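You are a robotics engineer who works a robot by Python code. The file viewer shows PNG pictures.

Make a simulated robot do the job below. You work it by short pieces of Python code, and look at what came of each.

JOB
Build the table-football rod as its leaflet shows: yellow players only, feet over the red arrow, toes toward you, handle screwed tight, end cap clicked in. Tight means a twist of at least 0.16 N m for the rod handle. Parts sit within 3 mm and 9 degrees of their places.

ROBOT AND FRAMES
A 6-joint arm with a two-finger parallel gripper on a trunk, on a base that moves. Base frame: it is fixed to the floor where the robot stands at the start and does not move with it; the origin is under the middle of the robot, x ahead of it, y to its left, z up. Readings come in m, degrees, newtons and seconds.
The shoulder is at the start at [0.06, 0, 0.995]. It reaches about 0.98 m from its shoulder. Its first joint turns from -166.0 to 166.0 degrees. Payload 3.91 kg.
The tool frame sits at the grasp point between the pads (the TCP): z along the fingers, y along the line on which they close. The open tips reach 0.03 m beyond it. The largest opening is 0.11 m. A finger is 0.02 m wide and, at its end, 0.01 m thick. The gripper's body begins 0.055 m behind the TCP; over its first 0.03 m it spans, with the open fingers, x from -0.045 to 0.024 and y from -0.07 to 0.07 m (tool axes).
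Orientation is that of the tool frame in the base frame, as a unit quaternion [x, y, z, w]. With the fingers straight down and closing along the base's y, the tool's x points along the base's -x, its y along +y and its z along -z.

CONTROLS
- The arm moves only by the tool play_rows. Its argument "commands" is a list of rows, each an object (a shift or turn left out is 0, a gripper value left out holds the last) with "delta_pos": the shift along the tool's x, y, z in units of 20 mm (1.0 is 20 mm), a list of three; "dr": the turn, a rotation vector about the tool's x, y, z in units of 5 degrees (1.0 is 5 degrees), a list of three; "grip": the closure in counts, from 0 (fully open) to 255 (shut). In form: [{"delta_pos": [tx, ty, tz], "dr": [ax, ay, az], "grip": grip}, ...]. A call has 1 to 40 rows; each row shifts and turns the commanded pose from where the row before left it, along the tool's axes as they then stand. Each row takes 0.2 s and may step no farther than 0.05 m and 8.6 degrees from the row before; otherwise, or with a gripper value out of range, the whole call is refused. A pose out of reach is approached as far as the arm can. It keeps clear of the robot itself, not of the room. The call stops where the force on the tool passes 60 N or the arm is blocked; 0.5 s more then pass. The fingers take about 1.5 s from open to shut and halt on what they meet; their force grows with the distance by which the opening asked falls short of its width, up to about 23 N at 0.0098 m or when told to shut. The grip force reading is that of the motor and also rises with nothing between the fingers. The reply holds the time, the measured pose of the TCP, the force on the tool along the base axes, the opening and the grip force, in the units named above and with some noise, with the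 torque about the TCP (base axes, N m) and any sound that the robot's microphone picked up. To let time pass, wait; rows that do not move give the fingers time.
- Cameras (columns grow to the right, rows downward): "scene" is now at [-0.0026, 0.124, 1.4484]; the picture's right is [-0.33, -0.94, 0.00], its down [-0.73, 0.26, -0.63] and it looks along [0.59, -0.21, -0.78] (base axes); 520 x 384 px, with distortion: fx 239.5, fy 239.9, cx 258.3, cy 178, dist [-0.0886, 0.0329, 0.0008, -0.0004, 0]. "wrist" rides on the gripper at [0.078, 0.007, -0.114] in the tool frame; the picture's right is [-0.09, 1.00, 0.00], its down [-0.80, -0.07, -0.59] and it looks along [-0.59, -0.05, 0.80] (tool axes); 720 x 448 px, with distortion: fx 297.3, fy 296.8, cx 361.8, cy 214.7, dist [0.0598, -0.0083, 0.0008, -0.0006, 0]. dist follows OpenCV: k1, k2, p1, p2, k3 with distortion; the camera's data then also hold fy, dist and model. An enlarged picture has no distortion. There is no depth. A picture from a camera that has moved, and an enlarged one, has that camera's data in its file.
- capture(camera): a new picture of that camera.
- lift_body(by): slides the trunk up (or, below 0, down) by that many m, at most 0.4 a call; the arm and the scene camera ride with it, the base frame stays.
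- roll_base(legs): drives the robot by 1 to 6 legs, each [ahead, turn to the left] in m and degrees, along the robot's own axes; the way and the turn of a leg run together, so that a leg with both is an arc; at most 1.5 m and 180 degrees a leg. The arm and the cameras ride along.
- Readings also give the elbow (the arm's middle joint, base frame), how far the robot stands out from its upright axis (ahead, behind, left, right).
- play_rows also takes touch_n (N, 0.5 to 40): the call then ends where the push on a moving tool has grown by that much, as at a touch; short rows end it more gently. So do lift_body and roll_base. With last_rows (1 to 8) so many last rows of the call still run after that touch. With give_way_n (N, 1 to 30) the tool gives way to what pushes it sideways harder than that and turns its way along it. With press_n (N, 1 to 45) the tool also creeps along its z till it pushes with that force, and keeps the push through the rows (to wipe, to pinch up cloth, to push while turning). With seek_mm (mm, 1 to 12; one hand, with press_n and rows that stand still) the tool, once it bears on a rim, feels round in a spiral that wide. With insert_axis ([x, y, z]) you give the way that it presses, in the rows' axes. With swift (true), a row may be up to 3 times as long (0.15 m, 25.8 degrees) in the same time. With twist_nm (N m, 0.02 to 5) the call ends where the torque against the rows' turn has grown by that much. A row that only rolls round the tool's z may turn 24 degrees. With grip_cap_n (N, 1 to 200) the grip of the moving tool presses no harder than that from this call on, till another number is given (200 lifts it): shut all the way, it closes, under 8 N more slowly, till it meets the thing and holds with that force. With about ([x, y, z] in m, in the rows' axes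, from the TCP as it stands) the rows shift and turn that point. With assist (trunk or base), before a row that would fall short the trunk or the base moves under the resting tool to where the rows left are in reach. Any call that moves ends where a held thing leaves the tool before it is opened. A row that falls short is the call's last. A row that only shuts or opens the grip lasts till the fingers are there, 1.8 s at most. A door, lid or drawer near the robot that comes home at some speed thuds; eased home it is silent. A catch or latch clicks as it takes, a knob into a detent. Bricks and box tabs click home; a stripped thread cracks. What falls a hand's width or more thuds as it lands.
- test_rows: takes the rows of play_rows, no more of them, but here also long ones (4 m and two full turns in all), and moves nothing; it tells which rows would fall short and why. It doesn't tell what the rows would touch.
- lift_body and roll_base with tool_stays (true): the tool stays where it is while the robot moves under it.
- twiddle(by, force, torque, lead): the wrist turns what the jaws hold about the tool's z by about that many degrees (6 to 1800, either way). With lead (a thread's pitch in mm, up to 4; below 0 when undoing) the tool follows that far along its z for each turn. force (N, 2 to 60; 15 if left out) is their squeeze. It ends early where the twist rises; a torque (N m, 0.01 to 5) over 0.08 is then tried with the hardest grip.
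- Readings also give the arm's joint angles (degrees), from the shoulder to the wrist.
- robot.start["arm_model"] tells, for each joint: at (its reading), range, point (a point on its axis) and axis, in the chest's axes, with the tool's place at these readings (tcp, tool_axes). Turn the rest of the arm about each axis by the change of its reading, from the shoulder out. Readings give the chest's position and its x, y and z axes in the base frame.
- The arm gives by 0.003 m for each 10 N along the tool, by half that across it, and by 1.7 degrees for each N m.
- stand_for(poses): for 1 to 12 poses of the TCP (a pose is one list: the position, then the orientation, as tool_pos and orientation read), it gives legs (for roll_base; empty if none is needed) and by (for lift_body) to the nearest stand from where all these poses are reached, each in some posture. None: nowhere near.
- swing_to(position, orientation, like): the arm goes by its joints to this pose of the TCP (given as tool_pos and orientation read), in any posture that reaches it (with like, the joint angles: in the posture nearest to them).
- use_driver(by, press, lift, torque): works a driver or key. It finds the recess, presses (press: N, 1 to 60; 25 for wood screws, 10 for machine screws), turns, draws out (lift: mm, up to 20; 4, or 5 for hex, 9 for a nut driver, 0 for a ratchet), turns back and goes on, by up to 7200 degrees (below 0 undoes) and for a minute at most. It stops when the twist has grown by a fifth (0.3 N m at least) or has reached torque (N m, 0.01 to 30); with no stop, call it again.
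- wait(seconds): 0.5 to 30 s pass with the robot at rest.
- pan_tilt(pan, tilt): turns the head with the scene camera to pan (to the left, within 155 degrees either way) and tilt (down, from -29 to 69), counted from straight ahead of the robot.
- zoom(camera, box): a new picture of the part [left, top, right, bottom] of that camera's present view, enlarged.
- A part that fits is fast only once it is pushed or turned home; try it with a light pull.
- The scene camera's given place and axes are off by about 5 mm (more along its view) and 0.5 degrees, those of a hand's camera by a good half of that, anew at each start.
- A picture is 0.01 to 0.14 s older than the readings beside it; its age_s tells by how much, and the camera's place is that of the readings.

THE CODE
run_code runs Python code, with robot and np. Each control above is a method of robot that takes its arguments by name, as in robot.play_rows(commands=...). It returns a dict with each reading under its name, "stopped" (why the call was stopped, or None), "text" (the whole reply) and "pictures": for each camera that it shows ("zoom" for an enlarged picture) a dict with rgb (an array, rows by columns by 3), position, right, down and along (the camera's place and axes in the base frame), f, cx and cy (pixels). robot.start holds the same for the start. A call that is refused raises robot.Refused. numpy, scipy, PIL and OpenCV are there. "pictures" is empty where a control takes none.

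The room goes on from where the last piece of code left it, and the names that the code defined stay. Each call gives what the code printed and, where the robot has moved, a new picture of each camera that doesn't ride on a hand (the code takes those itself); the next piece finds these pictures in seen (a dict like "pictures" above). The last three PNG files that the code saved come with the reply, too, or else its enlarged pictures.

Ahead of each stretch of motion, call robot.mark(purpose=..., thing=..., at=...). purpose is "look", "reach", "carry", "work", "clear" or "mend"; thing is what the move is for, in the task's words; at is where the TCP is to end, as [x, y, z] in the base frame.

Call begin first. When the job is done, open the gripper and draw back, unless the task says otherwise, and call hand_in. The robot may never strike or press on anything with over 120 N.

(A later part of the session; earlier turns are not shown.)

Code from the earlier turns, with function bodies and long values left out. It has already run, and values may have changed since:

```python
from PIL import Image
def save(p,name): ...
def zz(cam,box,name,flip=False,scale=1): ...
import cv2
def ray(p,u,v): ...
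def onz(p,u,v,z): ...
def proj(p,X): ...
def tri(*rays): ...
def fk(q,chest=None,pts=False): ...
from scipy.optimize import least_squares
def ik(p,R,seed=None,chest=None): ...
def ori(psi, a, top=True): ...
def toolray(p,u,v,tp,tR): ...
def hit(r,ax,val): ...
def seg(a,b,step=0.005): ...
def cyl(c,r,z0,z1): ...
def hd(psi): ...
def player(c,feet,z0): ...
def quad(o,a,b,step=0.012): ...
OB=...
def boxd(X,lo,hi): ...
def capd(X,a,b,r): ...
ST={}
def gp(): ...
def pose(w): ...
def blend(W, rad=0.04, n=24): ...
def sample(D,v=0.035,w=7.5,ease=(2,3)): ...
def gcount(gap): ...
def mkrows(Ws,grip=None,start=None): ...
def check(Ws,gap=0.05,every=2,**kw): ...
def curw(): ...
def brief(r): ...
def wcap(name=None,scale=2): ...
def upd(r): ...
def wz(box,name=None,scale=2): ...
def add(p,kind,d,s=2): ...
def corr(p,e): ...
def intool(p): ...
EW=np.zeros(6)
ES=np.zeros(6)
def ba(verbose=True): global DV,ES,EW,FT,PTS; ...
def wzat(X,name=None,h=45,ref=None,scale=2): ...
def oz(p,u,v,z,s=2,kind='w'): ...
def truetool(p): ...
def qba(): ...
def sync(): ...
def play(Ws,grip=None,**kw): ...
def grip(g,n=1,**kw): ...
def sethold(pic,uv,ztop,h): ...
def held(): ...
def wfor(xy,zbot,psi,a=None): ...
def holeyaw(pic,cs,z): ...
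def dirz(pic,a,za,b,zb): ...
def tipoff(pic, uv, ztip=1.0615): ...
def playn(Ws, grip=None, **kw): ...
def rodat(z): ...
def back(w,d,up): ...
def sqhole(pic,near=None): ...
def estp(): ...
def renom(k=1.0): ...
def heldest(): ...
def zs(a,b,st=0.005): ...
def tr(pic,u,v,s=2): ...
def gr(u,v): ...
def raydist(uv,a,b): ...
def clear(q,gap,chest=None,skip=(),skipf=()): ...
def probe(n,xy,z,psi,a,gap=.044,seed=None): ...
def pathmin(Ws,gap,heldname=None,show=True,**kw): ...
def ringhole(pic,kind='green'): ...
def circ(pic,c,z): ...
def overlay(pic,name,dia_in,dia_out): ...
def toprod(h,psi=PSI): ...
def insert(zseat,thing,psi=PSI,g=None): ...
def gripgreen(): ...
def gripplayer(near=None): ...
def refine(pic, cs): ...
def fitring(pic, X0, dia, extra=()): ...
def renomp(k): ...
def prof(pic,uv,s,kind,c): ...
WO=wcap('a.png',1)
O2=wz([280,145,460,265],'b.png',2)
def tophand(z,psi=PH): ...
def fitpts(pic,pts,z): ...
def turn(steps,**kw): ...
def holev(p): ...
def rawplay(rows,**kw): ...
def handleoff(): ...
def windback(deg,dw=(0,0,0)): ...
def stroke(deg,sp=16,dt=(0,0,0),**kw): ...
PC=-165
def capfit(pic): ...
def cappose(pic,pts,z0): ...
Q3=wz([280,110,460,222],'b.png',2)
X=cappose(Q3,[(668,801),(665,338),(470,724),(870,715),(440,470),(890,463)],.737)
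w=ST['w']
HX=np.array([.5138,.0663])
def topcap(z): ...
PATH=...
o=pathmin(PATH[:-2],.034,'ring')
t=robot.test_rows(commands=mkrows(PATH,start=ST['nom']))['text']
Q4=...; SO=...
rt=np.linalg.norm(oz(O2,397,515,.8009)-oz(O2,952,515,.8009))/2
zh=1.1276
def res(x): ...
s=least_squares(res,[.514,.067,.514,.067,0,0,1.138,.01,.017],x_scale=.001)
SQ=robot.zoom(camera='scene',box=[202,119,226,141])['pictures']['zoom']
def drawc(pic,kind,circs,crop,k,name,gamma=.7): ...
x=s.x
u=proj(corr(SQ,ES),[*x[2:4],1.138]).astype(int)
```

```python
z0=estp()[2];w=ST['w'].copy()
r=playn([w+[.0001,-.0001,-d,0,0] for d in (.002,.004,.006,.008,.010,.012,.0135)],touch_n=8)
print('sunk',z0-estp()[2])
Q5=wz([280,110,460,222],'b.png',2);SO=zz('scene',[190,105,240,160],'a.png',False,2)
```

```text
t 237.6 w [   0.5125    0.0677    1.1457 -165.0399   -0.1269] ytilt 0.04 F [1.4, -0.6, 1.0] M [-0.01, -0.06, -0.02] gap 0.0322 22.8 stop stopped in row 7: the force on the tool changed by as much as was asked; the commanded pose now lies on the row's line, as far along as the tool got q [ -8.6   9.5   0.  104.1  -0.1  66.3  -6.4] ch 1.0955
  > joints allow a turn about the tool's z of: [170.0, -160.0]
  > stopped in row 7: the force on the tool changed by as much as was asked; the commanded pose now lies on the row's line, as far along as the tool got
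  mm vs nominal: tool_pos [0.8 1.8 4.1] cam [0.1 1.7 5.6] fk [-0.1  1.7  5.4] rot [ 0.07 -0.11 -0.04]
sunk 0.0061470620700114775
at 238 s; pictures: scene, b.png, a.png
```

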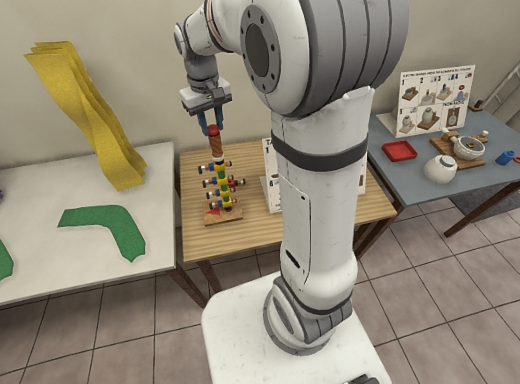

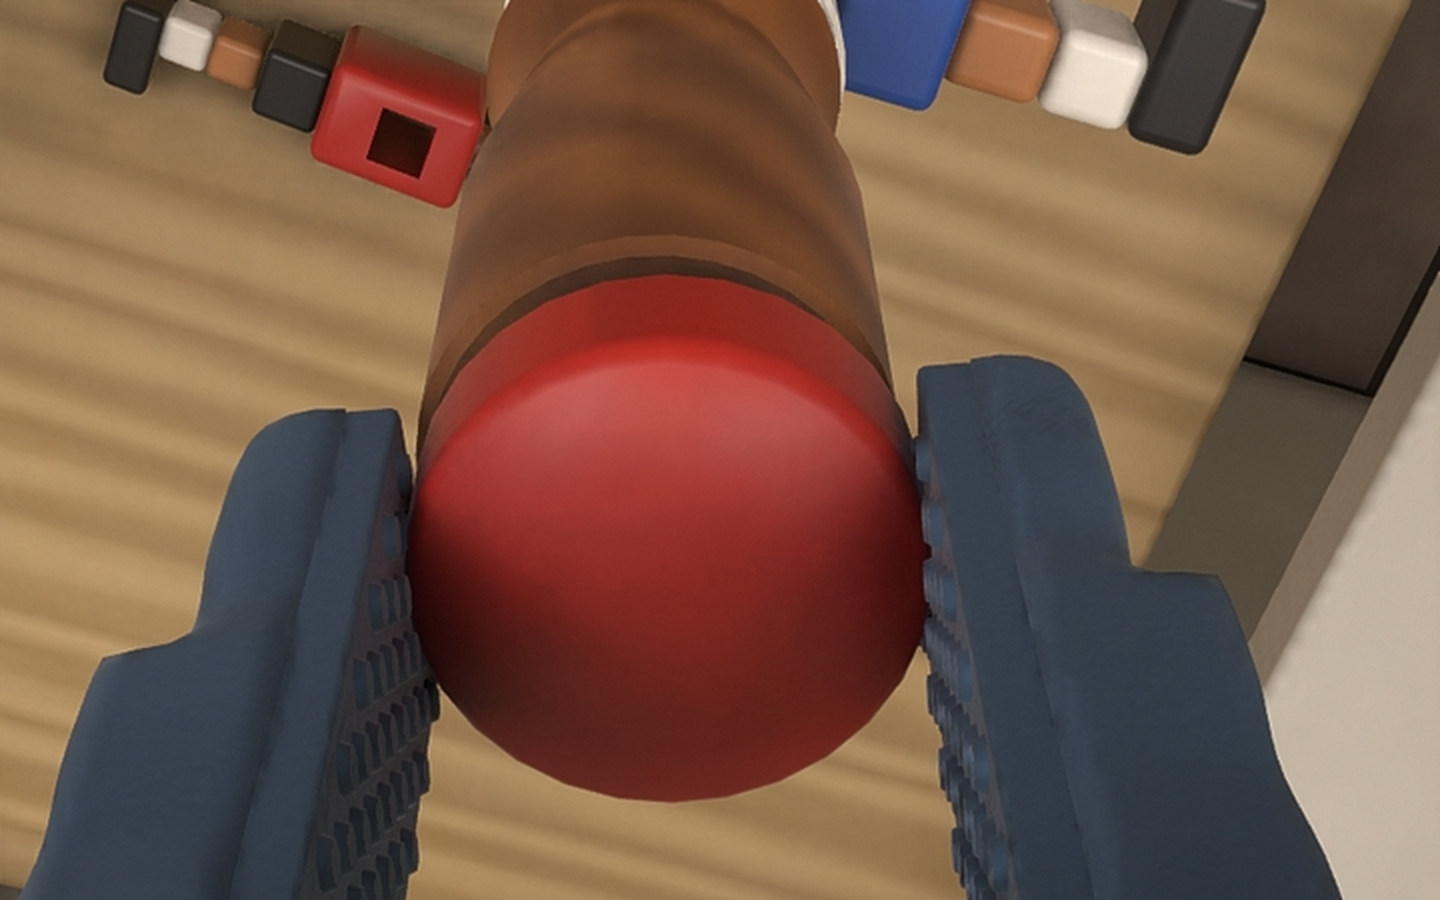

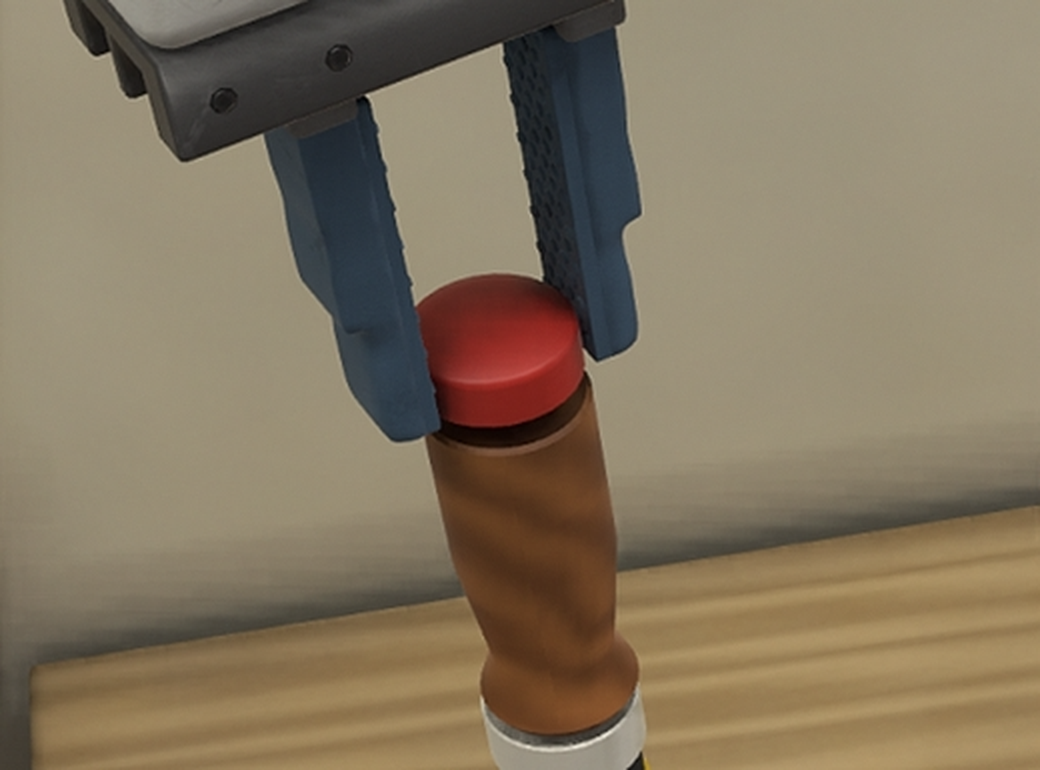

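```python
for z in (.790,.792,.794): print('hole floor',z,np.linalg.norm(oz(O2,680,560,z)[:2]-[.3564,-.2526]))
zb_tool=1.1405-Q4['position'][2]
def res(x):
    hw=x[0:2];hs=x[2:4];d=x[4:6];g=x[6];rc=.0166;o=[];zb=zb_tool+Q5['position'][2]
    for uv in [(657,256),(550,284),(780,288),(470,348),(850,350)]: o.append(np.linalg.norm(oz(Q5,*uv,zb-g)[:2]-hw)-rt)
    for uv in [(500,447),(460,442),(550,434),(585,396)]: o.append(np.linalg.norm(oz(SO,*uv,zh,kind='s')[:2]-hs)-rt)
    for uv in [(665,275),(540,305),(790,301),(470,365),(860,358)]: o.append(np.linalg.norm(oz(Q5,*uv,zb)[:2]-hw-d)-rc)
    for uv in [(495,427),(584,366),(450,421),(550,410)]: o.append(np.linalg.norm(oz(SO,*uv,zh+g,kind='s')[:2]-hs-d)-rc)
    return np.array(o)*1e4
s2=least_squares(res,[.514,.067,.514,.067,0,0,.006],x_scale=.001);print(s2.x,np.round(s2.fun,1))
SQ=zz('scene',[202,119,226,141],'a.png',False,2)
Image.fromarray(cv2.resize(WO['rgb'][80:135,135:255],None,fx=8,fy=8,interpolation=cv2.INTER_CUBIC)).save('b.png')
```

```text
hole floor 0.79 0.010085894741654526
hole floor 0.792 0.00855899294370991
hole floor 0.794 0.00703247421892874
[ 0.5134  0.0673  0.5138  0.066  -0.001   0.0005  0.0067] [ 0.7 -1.2  0.1  0.1  0.1 -0.3  0.2  0.   0.7 -0.4  1.   1.  -0.5 -1.2
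  1.2  0.5  0.1 -1.7]
at 238 s; pictures: a.png, b.png
```

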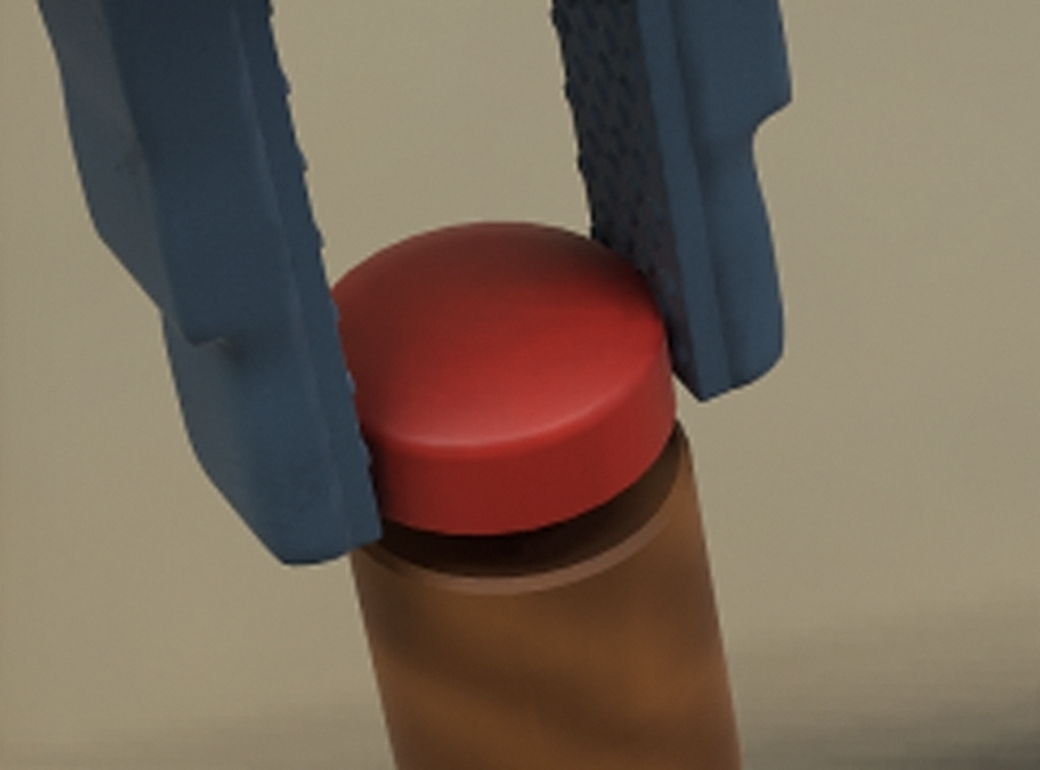

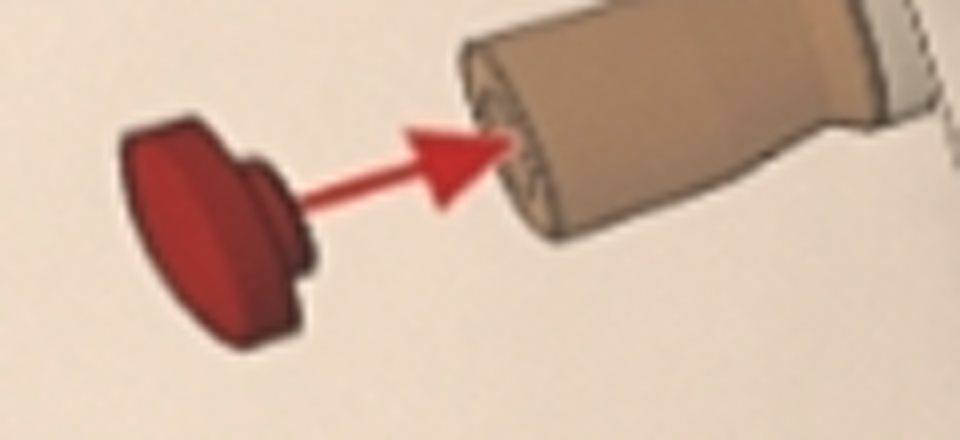

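```python
robot.mark(purpose='work',thing='end cap',at=(estp()+[.001,-.0005,-.0067]).tolist())
def drow(dw): return {'delta_pos':(ST['R'].T@np.array(dw)/.02).tolist()}
z1=estp()[2]
r=rawplay([drow([.0009,-.0005,0])]+[drow([0,0,-.0012])]*9,touch_n=22)
print('sunk',z1-estp()[2])
Q6=wz([280,110,460,222],'b.png',2);SQ=zz('scene',[202,119,226,141],'a.png',False,2)
```

```text
t 240.0 w [   0.5133    0.0659    1.1379 -164.9931   -0.3196] ytilt 0.02 F [0.2, -1.2, 11.4] M [-0.02, 0.02, -0.02] gap 0.0322 23.5 stop None q [ -8.5   9.9   0.  104.8  -0.1  65.1  -6.6] ch 1.0956
  > joints allow a turn about the tool's z of: [170.0, -160.0]
sunk 0.007113627626649244
at 240 s; pictures: scene, b.png, a.png
```

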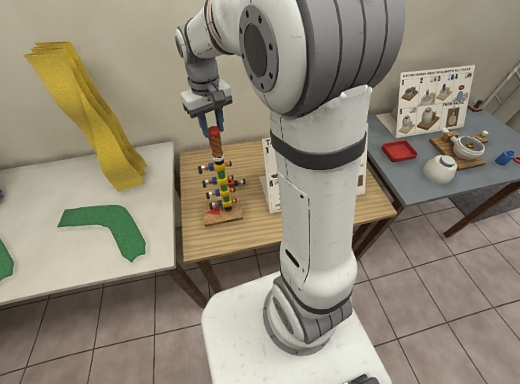

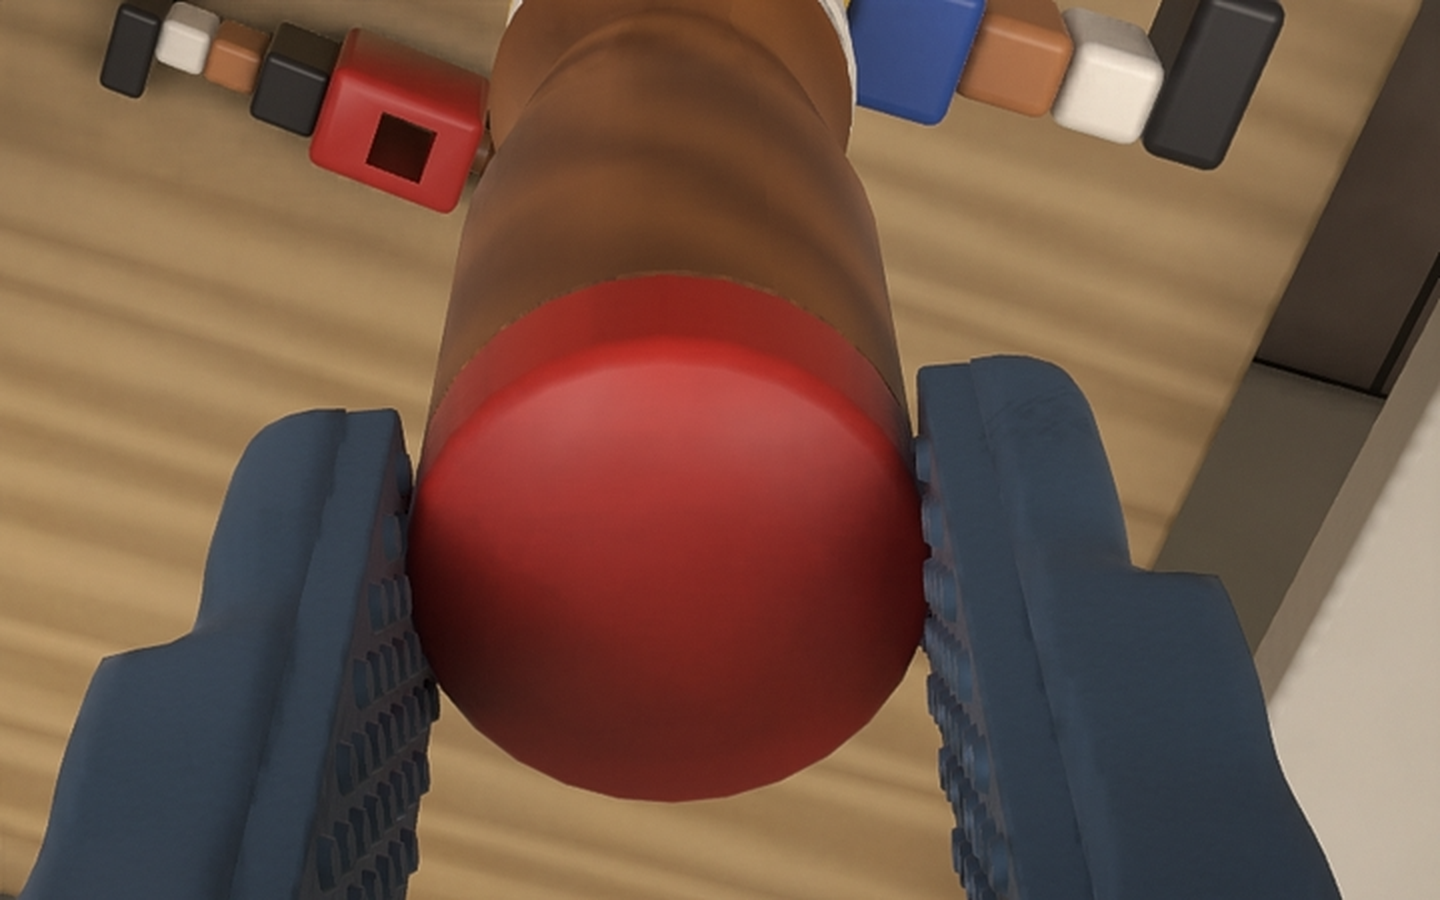

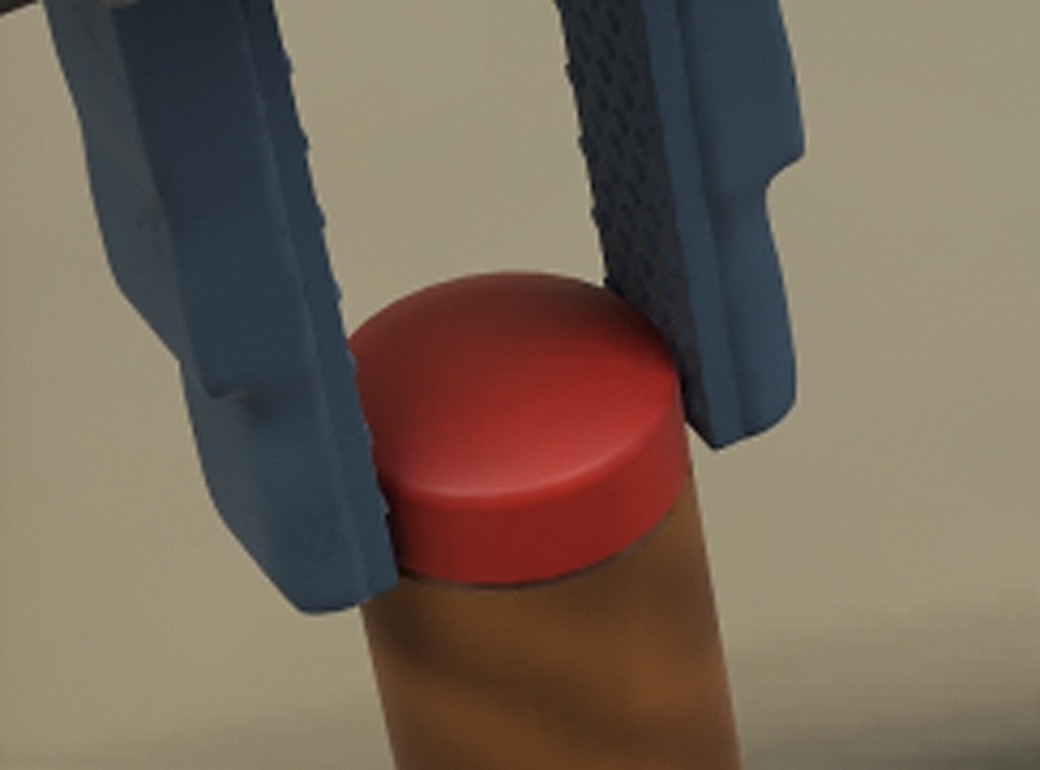

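```python
print(r['text'])
z2=estp()[2]
r=rawplay([drow([0,0,-.001])]*4+[{},{}])
print(r['text']);print('sunk',z2-estp()[2])
Q7=wz([280,110,460,222],'b.png',2);SQ=zz('scene',[202,119,226,141],'a.png',False,2)
```

```text
time_s: 240.0
tool_pos: [0.5135, 0.0679, 1.158]
orientation: [-0.131, 0.991, -0.001, 0.001]
contact_force: [0.2, -1.2, 11.4]
moment: [-0.02, 0.02, -0.02]
finger_gap: 0.0322
finger_force: 23.5
joint angles: [-8.5, 9.9, 0.0, 104.8, -0.1, 65.1, -6.6]
elbow: [0.1648, 0.0166, 1.483]
joints allow a turn about the tool's z of: [170.0, -160.0]
trunk travel left (down, up): [-0.52, 0.09]
robot x, y, heading: [0.0021, -0.0007, 0.1]
stands out: [0.561, 0.26, 0.263, 0.263]
chest position: [-0.0013, -0.0001, 1.0956]
chest axes: [[1.0, 0.0, 0.0005], [0.0, 1.0, 0.0001], [-0.0005, -0.0001, 1.0]]
head pan, tilt: [-19.5, 51.0]
t 241.2 w [   0.5146    0.0661    1.1384 -164.9725   -0.5274] ytilt -0.11 F [-1.5, 0.6, 17.5] M [0.06, 0.02, 0.04] gap 0.0322 22.8 stop None q [ -8.5  10.    0.  104.8  -0.1  64.9  -6.6] ch 1.0956
  > mean force: [-0.24, -0.23, 17.63]
  > joints allow a turn about the tool's z of: [170.0, -160.0]
time_s: 241.2
tool_pos: [0.5135, 0.0679, 1.1578]
orientation: [-0.132, 0.991, 0.0, 0.004]
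contact_force: [-1.5, 0.6, 17.5]
mean force: [-0.24, -0.23, 17.63]
moment: [0.06, 0.02, 0.04]
finger_gap: 0.0322
finger_force: 22.8
joint angles: [-8.5, 10.0, 0.0, 104.8, -0.1, 64.9, -6.6]
elbow: [0.1648, 0.0166, 1.483]
joints allow a turn about the tool's z of: [170.0, -160.0]
trunk travel left (down, up): [-0.52, 0.09]
robot x, y, heading: [0.0021, -0.0007, 0.1]
stands out: [0.561, 0.26, 0.263, 0.263]
chest position: [-0.0018, -0.0001, 1.0956]
chest axes: [[1.0, 0.0, 0.001], [0.0, 1.0, 0.0001], [-0.001, -0.0001, 1.0]]
head pan, tilt: [-19.5, 51.0]
sunk 0.0001651672865876641
at 241 s; pictures: scene, b.png, a.png
```

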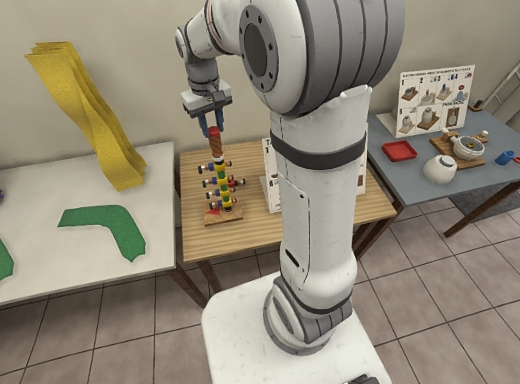

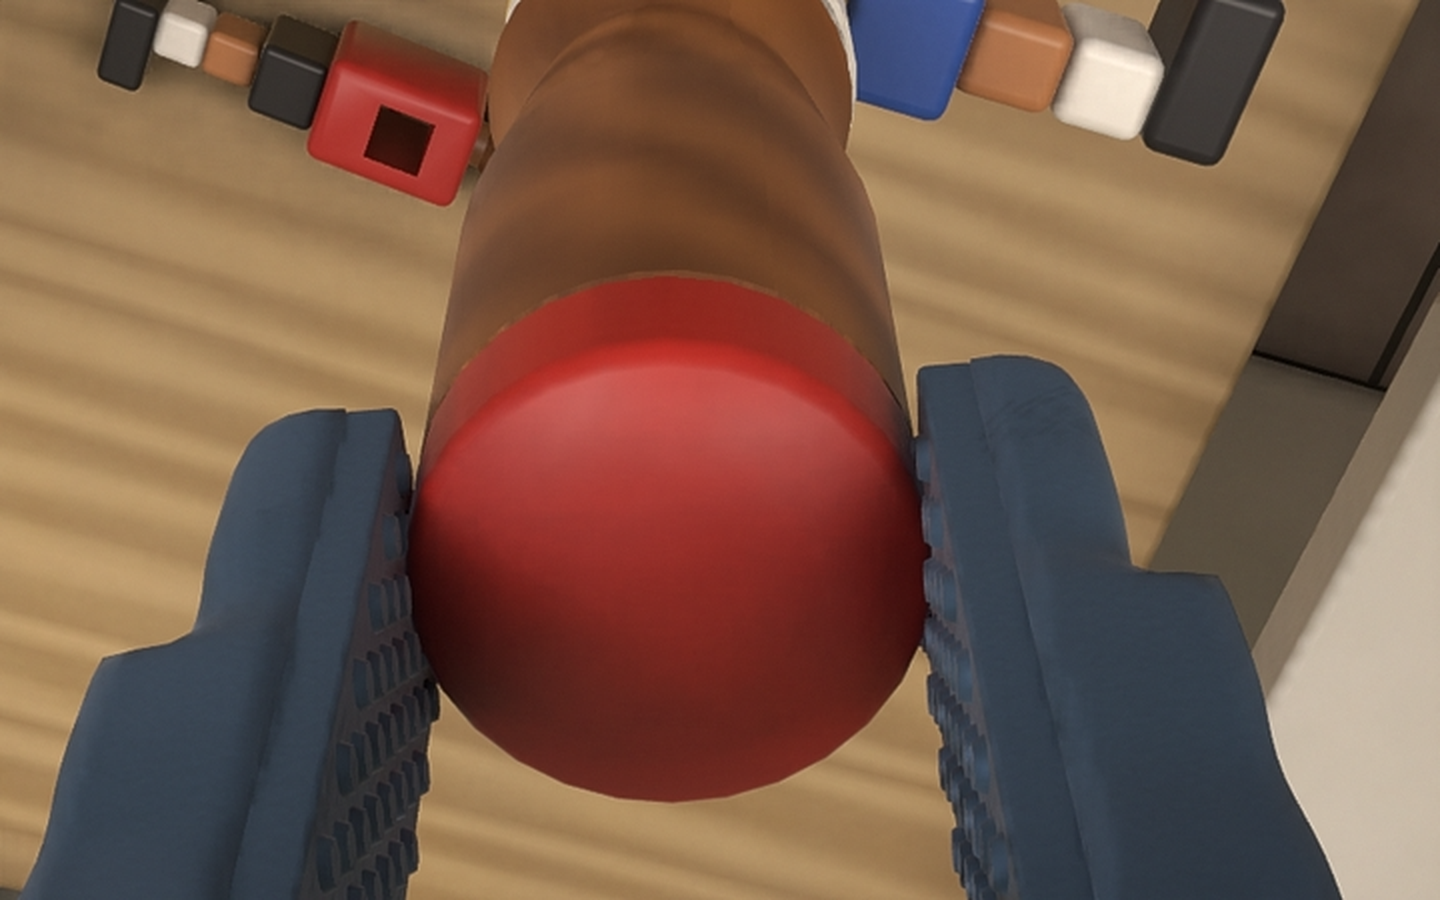

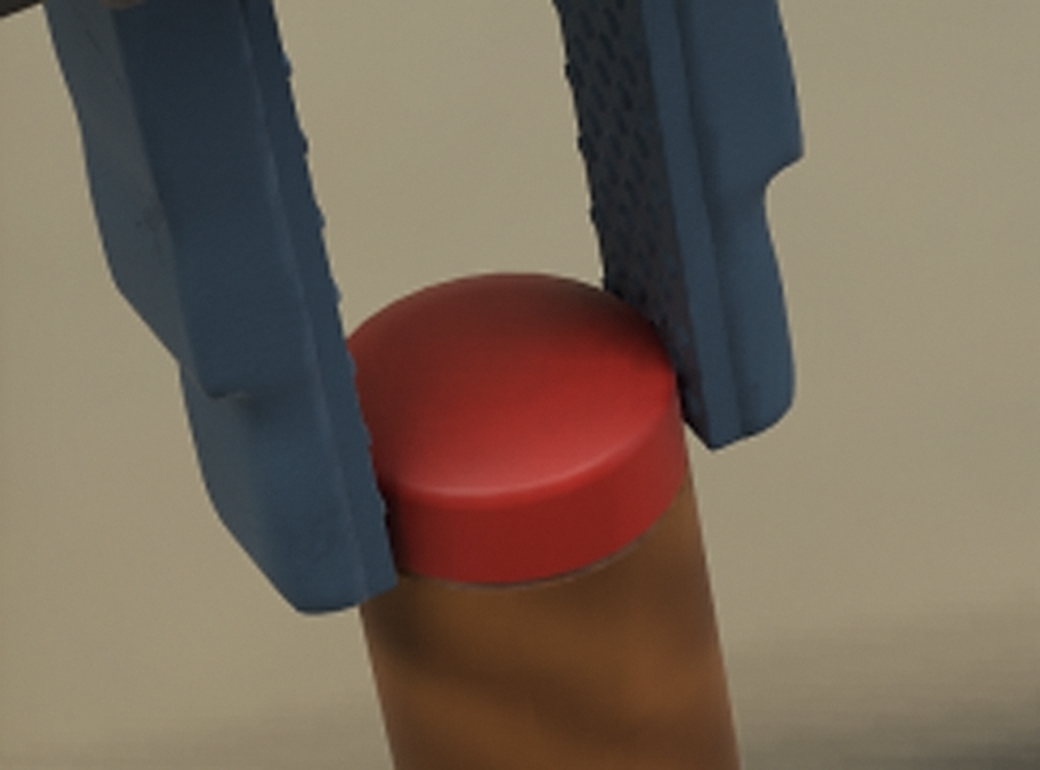

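```python
z3=estp()[2]
r=rawplay([drow([0,0,.002])]*3+[drow([0,0,.001])]*3+[{},{},{}])
print('rose',estp()[2]-z3)
Q8=wz([280,110,460,222],'b.png',1);SQ=zz('scene',[202,119,226,141],'a.png',False,2)
```

```text
t 243.1 w [   0.5125    0.0666    1.1391 -165.0058    0.0304] ytilt -0.14 F [0.2, -0.1, -0.6] M [0.01, -0.03, 0.01] gap 0.0322 22.9 stop None q [ -8.6   9.9   0.  104.6  -0.1  65.5  -6.4] ch 1.0947
  > mean force: [1.07, -0.34, -0.33]
  > joints allow a turn about the tool's z of: [170.0, -160.0]
rose 0.0009547205385240787
at 243 s; pictures: scene, b.png, a.png
```

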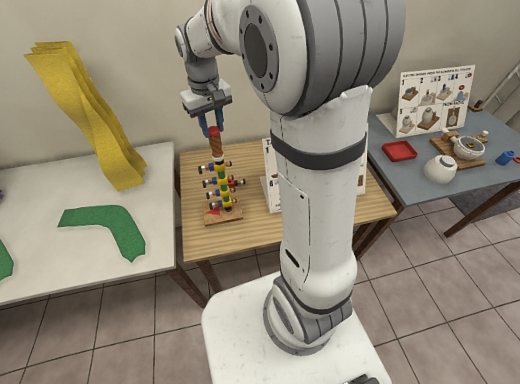

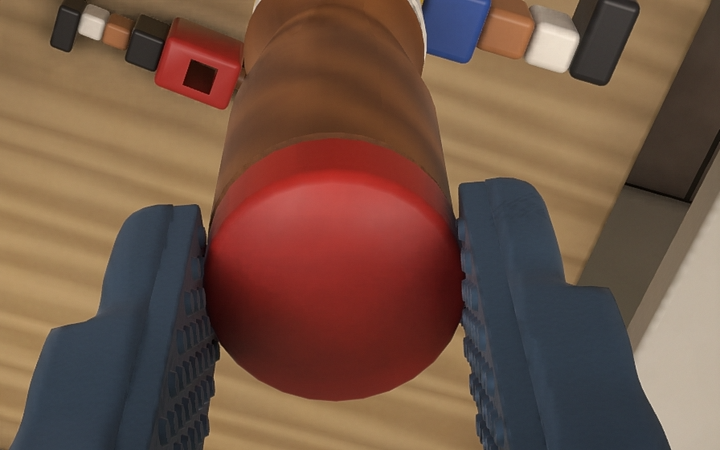

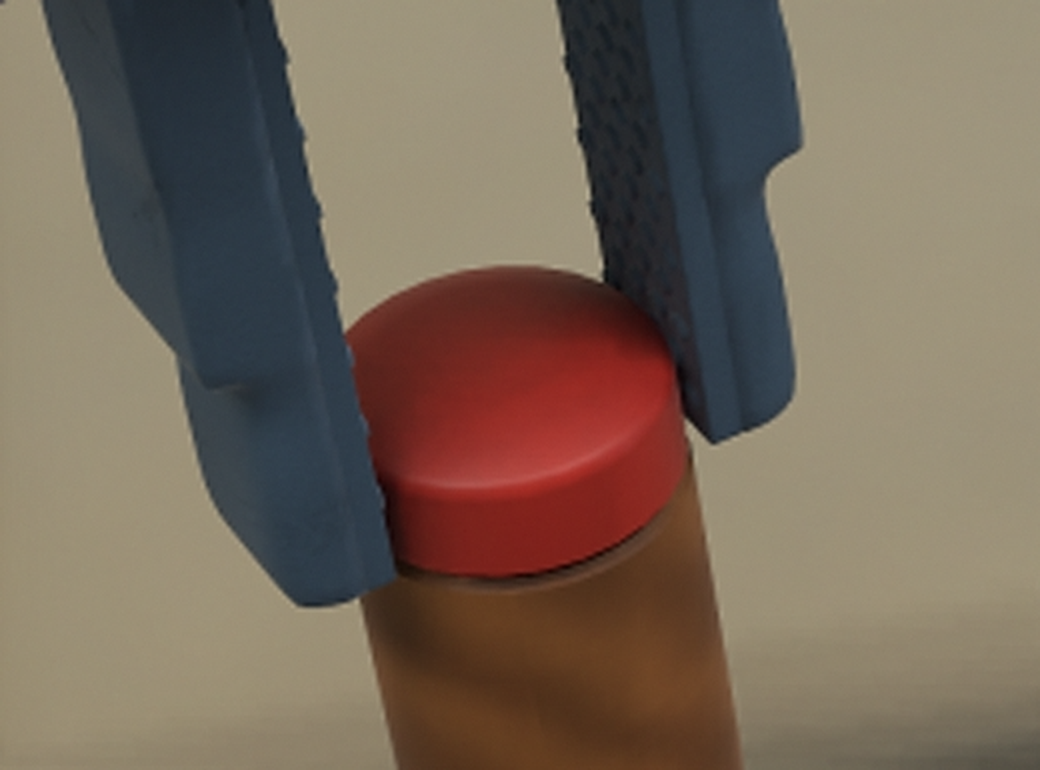

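```python
r=rawplay([drow([0,0,.002])]*4,touch_n=5);print('rose',estp()[2]-z3)
if r['stopped'] is None:
    r=rawplay([drow([0.0002,0,-.002])]+[drow([0,0,-.002])]*4+[drow([0,0,-.0015])]*9+[{},{}]);print('vs seat',estp()[2]-z3)
Q8=wz([280,110,460,222],'b.png',2);SQ=zz('scene',[202,119,226,141],'a.png',False,2)
```

```text
t 244.3 w [   0.5133    0.0676    1.1479 -165.0006    0.0369] ytilt -0.11 F [-0.7, -0.1, 0.6] M [0.01, 0.0, -0.01] gap 0.0322 22.6 stop None q [ -8.6   9.4   0.  103.8  -0.1  66.8  -6.4] ch 1.0947
  > joints allow a turn about the tool's z of: [170.0, -160.0]
rose 0.00949557089580999
t 247.6 w [   0.5132    0.0675    1.1373 -165.0667   -0.7964] ytilt 0.02 F [-1.6, 1.3, 30.9] M [0.12, 0.04, 0.0] gap 0.0322 22.9 stop None q [ -8.4  10.1   0.  104.8   0.1  64.6  -6.7] ch 1.0949
  > mean force: [-1.5, 2.77, 31.85]
  > joints allow a turn about the tool's z of: [170.0, -160.0]
vs seat -0.0009131399263446749
at 248 s; pictures: scene, b.png, a.png
```

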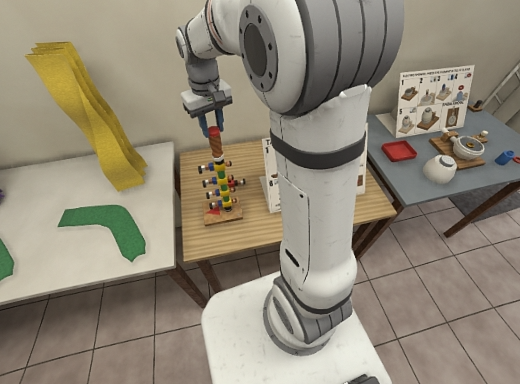

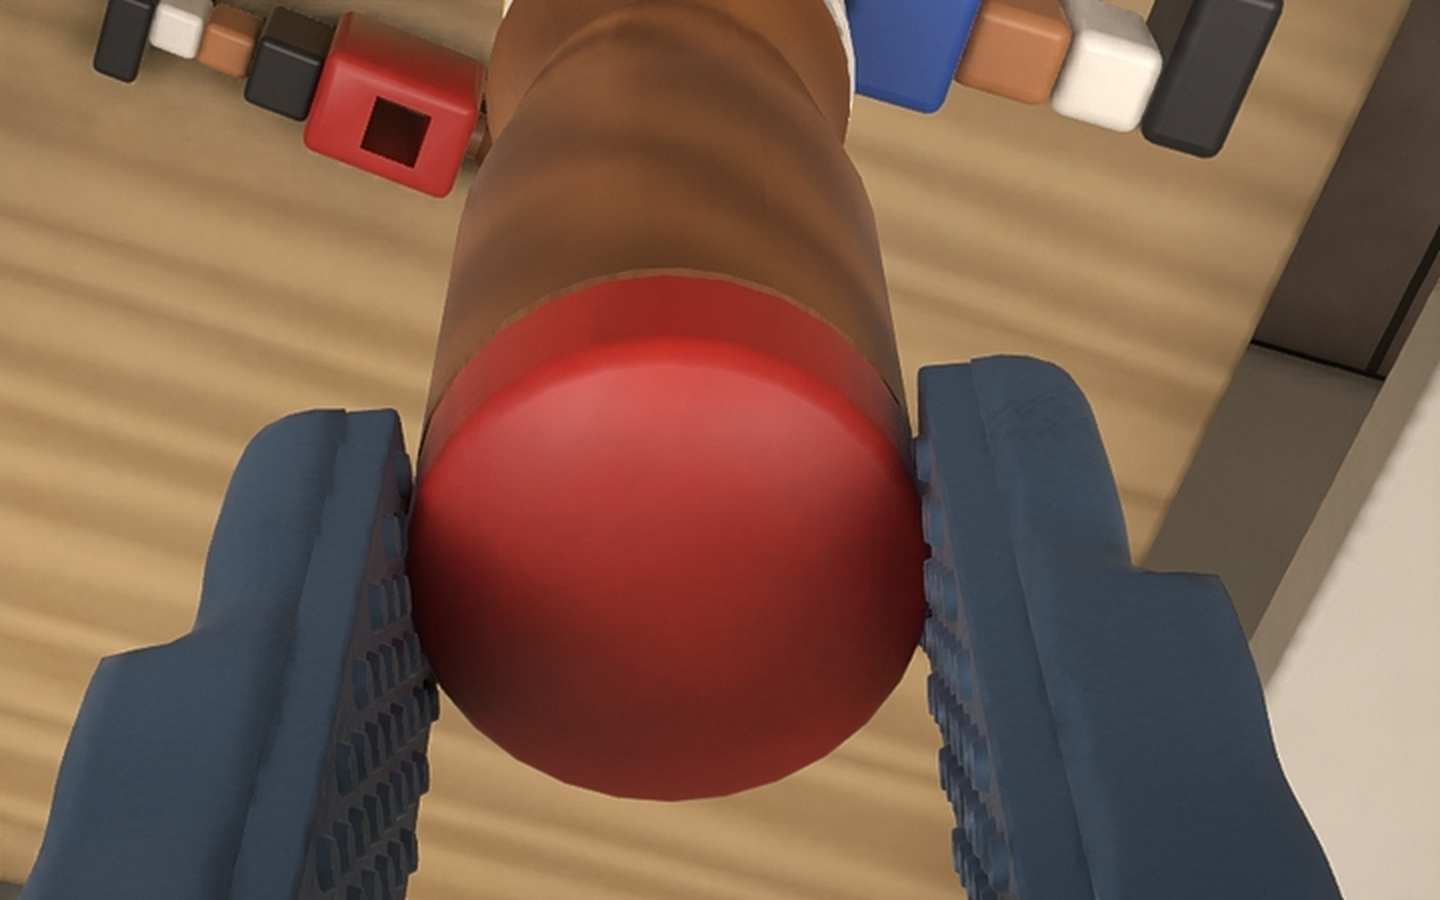

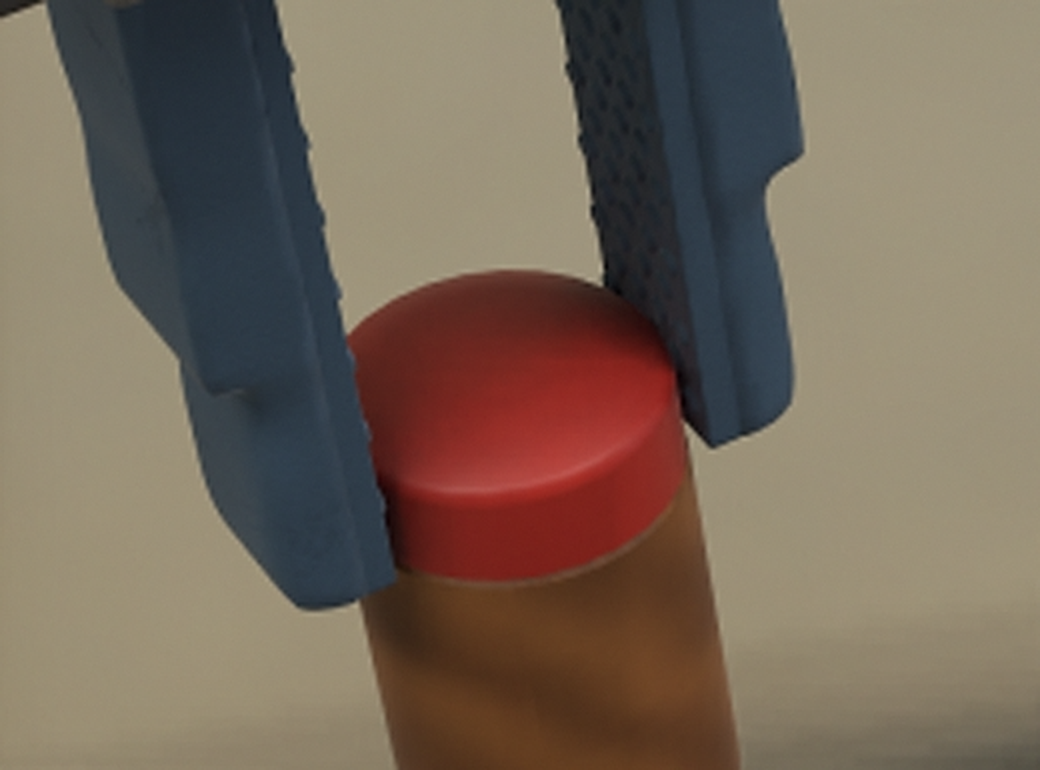

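```python
r=rawplay([drow([0,0,.003])]*4+[drow([0,0,.001])]*2+[drow([0,0,.0007])]+[{},{},{}])
print('rose',estp()[2]-z3)
SQ=zz('scene',[202,119,226,141],'a.png',False,2)
```

```text
t 249.7 w [   0.5148    0.0666    1.1383 -165.0231   -0.0536] ytilt -0.13 F [1.0, -0.4, -0.4] M [0.01, 0.0, 0.05] gap 0.0323 22.6 stop None q [ -8.5   9.9   0.  104.7  -0.1  65.4  -6.5] ch 1.0952
  > mean force: [0.01, -0.45, 0.11]
  > joints allow a turn about the tool's z of: [170.0, -160.0]
rose 0.0003878838906068438
at 250 s; pictures: scene, a.png
```

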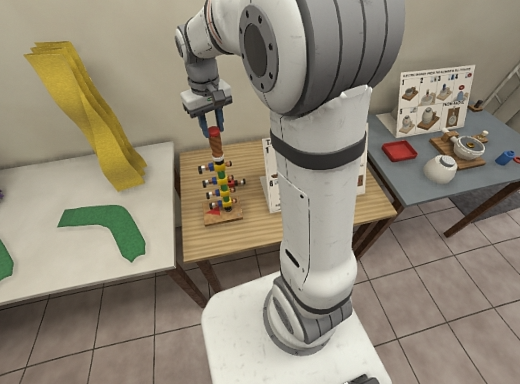

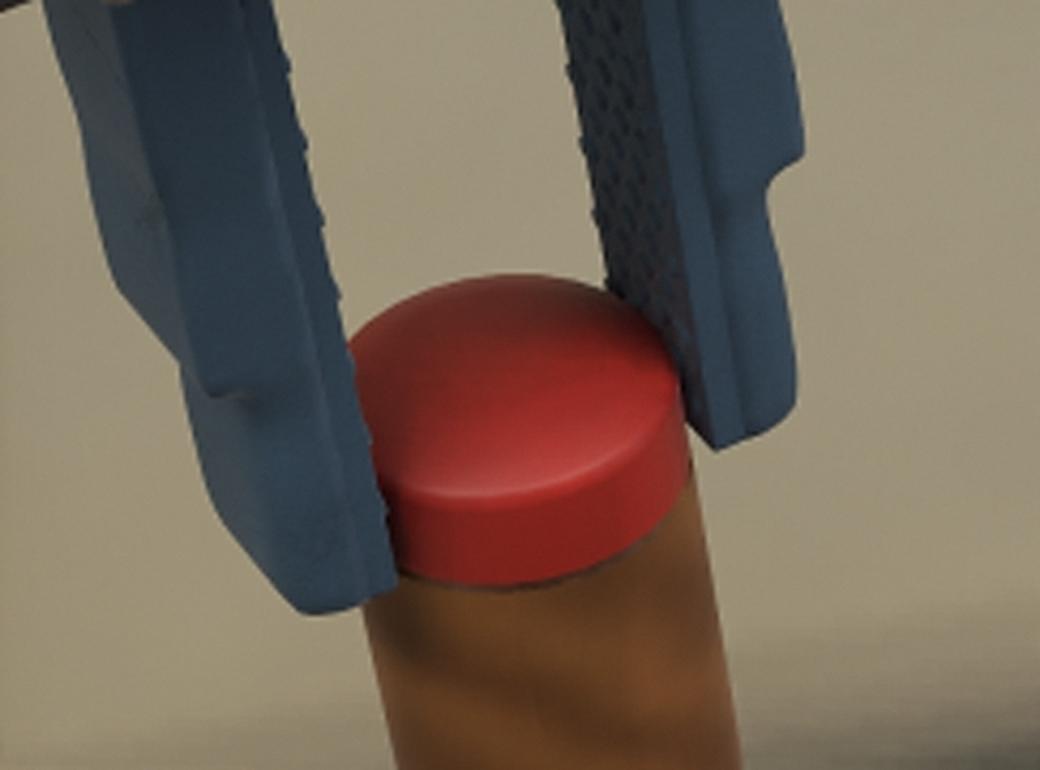

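```python
r=rawplay([drow([0,0,.0005])]*2+[{},{},{},{}])
print('rose',estp()[2]-z3)
SQ=zz('scene',[202,119,226,141],'a.png',False,2)
```

```text
t 251.0 w [   0.514     0.0675    1.1388 -165.0527   -0.134 ] ytilt -0.07 F [1.9, -1.6, 0.3] M [0.0, -0.02, 0.0] gap 0.0323 22.6 stop None q [ -8.6   9.8   0.  104.7  -0.2  65.4  -6.4] ch 1.0952
  > mean force: [2.05, -0.56, 0.15]
  > joints allow a turn about the tool's z of: [170.0, -160.0]
rose 0.001121763629138517
at 251 s; pictures: scene, a.png
```

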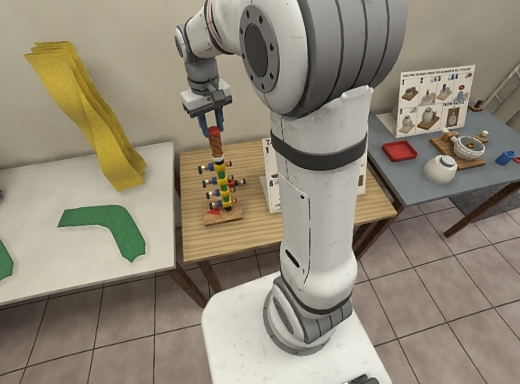

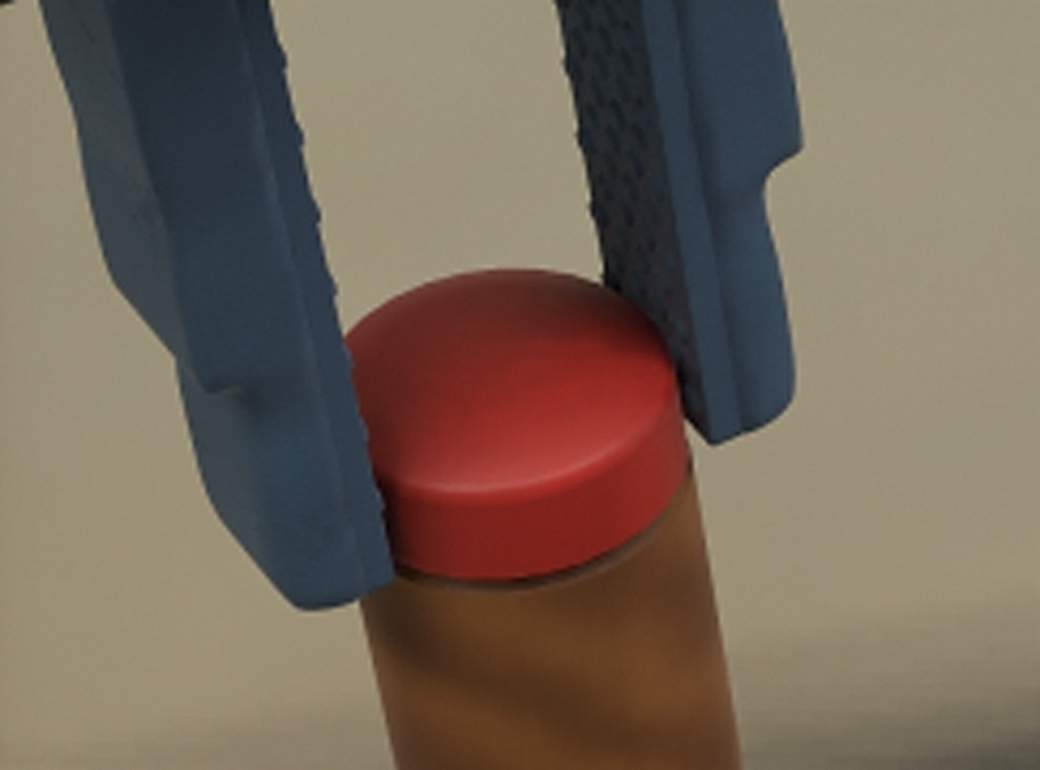

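```python
robot.mark(purpose='mend',thing='end cap',at=(estp()+[0,0,.002]).tolist())
r=rawplay([{'grip':int(gcount(.042))},drow([.0002,0,.0023]),{}])
SQ=zz('scene',[202,119,226,141],'a.png',False,2);R1=wz([280,110,460,222],'c.png',1)
r=rawplay([{'grip':255}]+[drow([0,0,.004])]*5,touch_n=6)
print('rose',estp()[2]-z3)
R2=wz([280,110,460,222],'b.png',2);SR=zz('scene',[190,105,240,160],'d.png',False,2)
Image.fromarray(np.hstack([cv2.resize(SQ['rgb'],None,fx=2,fy=2,interpolation=cv2.INTER_CUBIC)[:,200:850],cv2.resize(R1['rgb'],None,fx=2,fy=2,interpolation=cv2.INTER_CUBIC)[60:830,300:1050]])).save('e.png')
```

```text
t 252.2 w [   0.5143    0.0666    1.1403 -165.0264   -0.1223] ytilt -0.09 F [0.1, 0.1, -0.3] M [-0.01, 0.01, 0.03] gap 0.0424 0.0 stop None q [ -8.6   9.8   0.  104.5  -0.2  65.7  -6.4] ch 1.0952
  > joints allow a turn about the tool's z of: [170.0, -160.0]
t 254.3 w [   0.5138    0.0666    1.1612 -164.9907   -0.1854] ytilt -0.13 F [0.6, -0.1, 0.5] M [0.02, -0.01, -0.01] gap 0.0318 22.7 stop None q [ -8.5   8.9   0.  102.4  -0.2  68.7  -6.4] ch 1.0952
  > joints allow a turn about the tool's z of: [170.0, -160.0]
rose 0.023167659582475464
at 254 s; pictures: scene, b.png, d.png, e.png
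```

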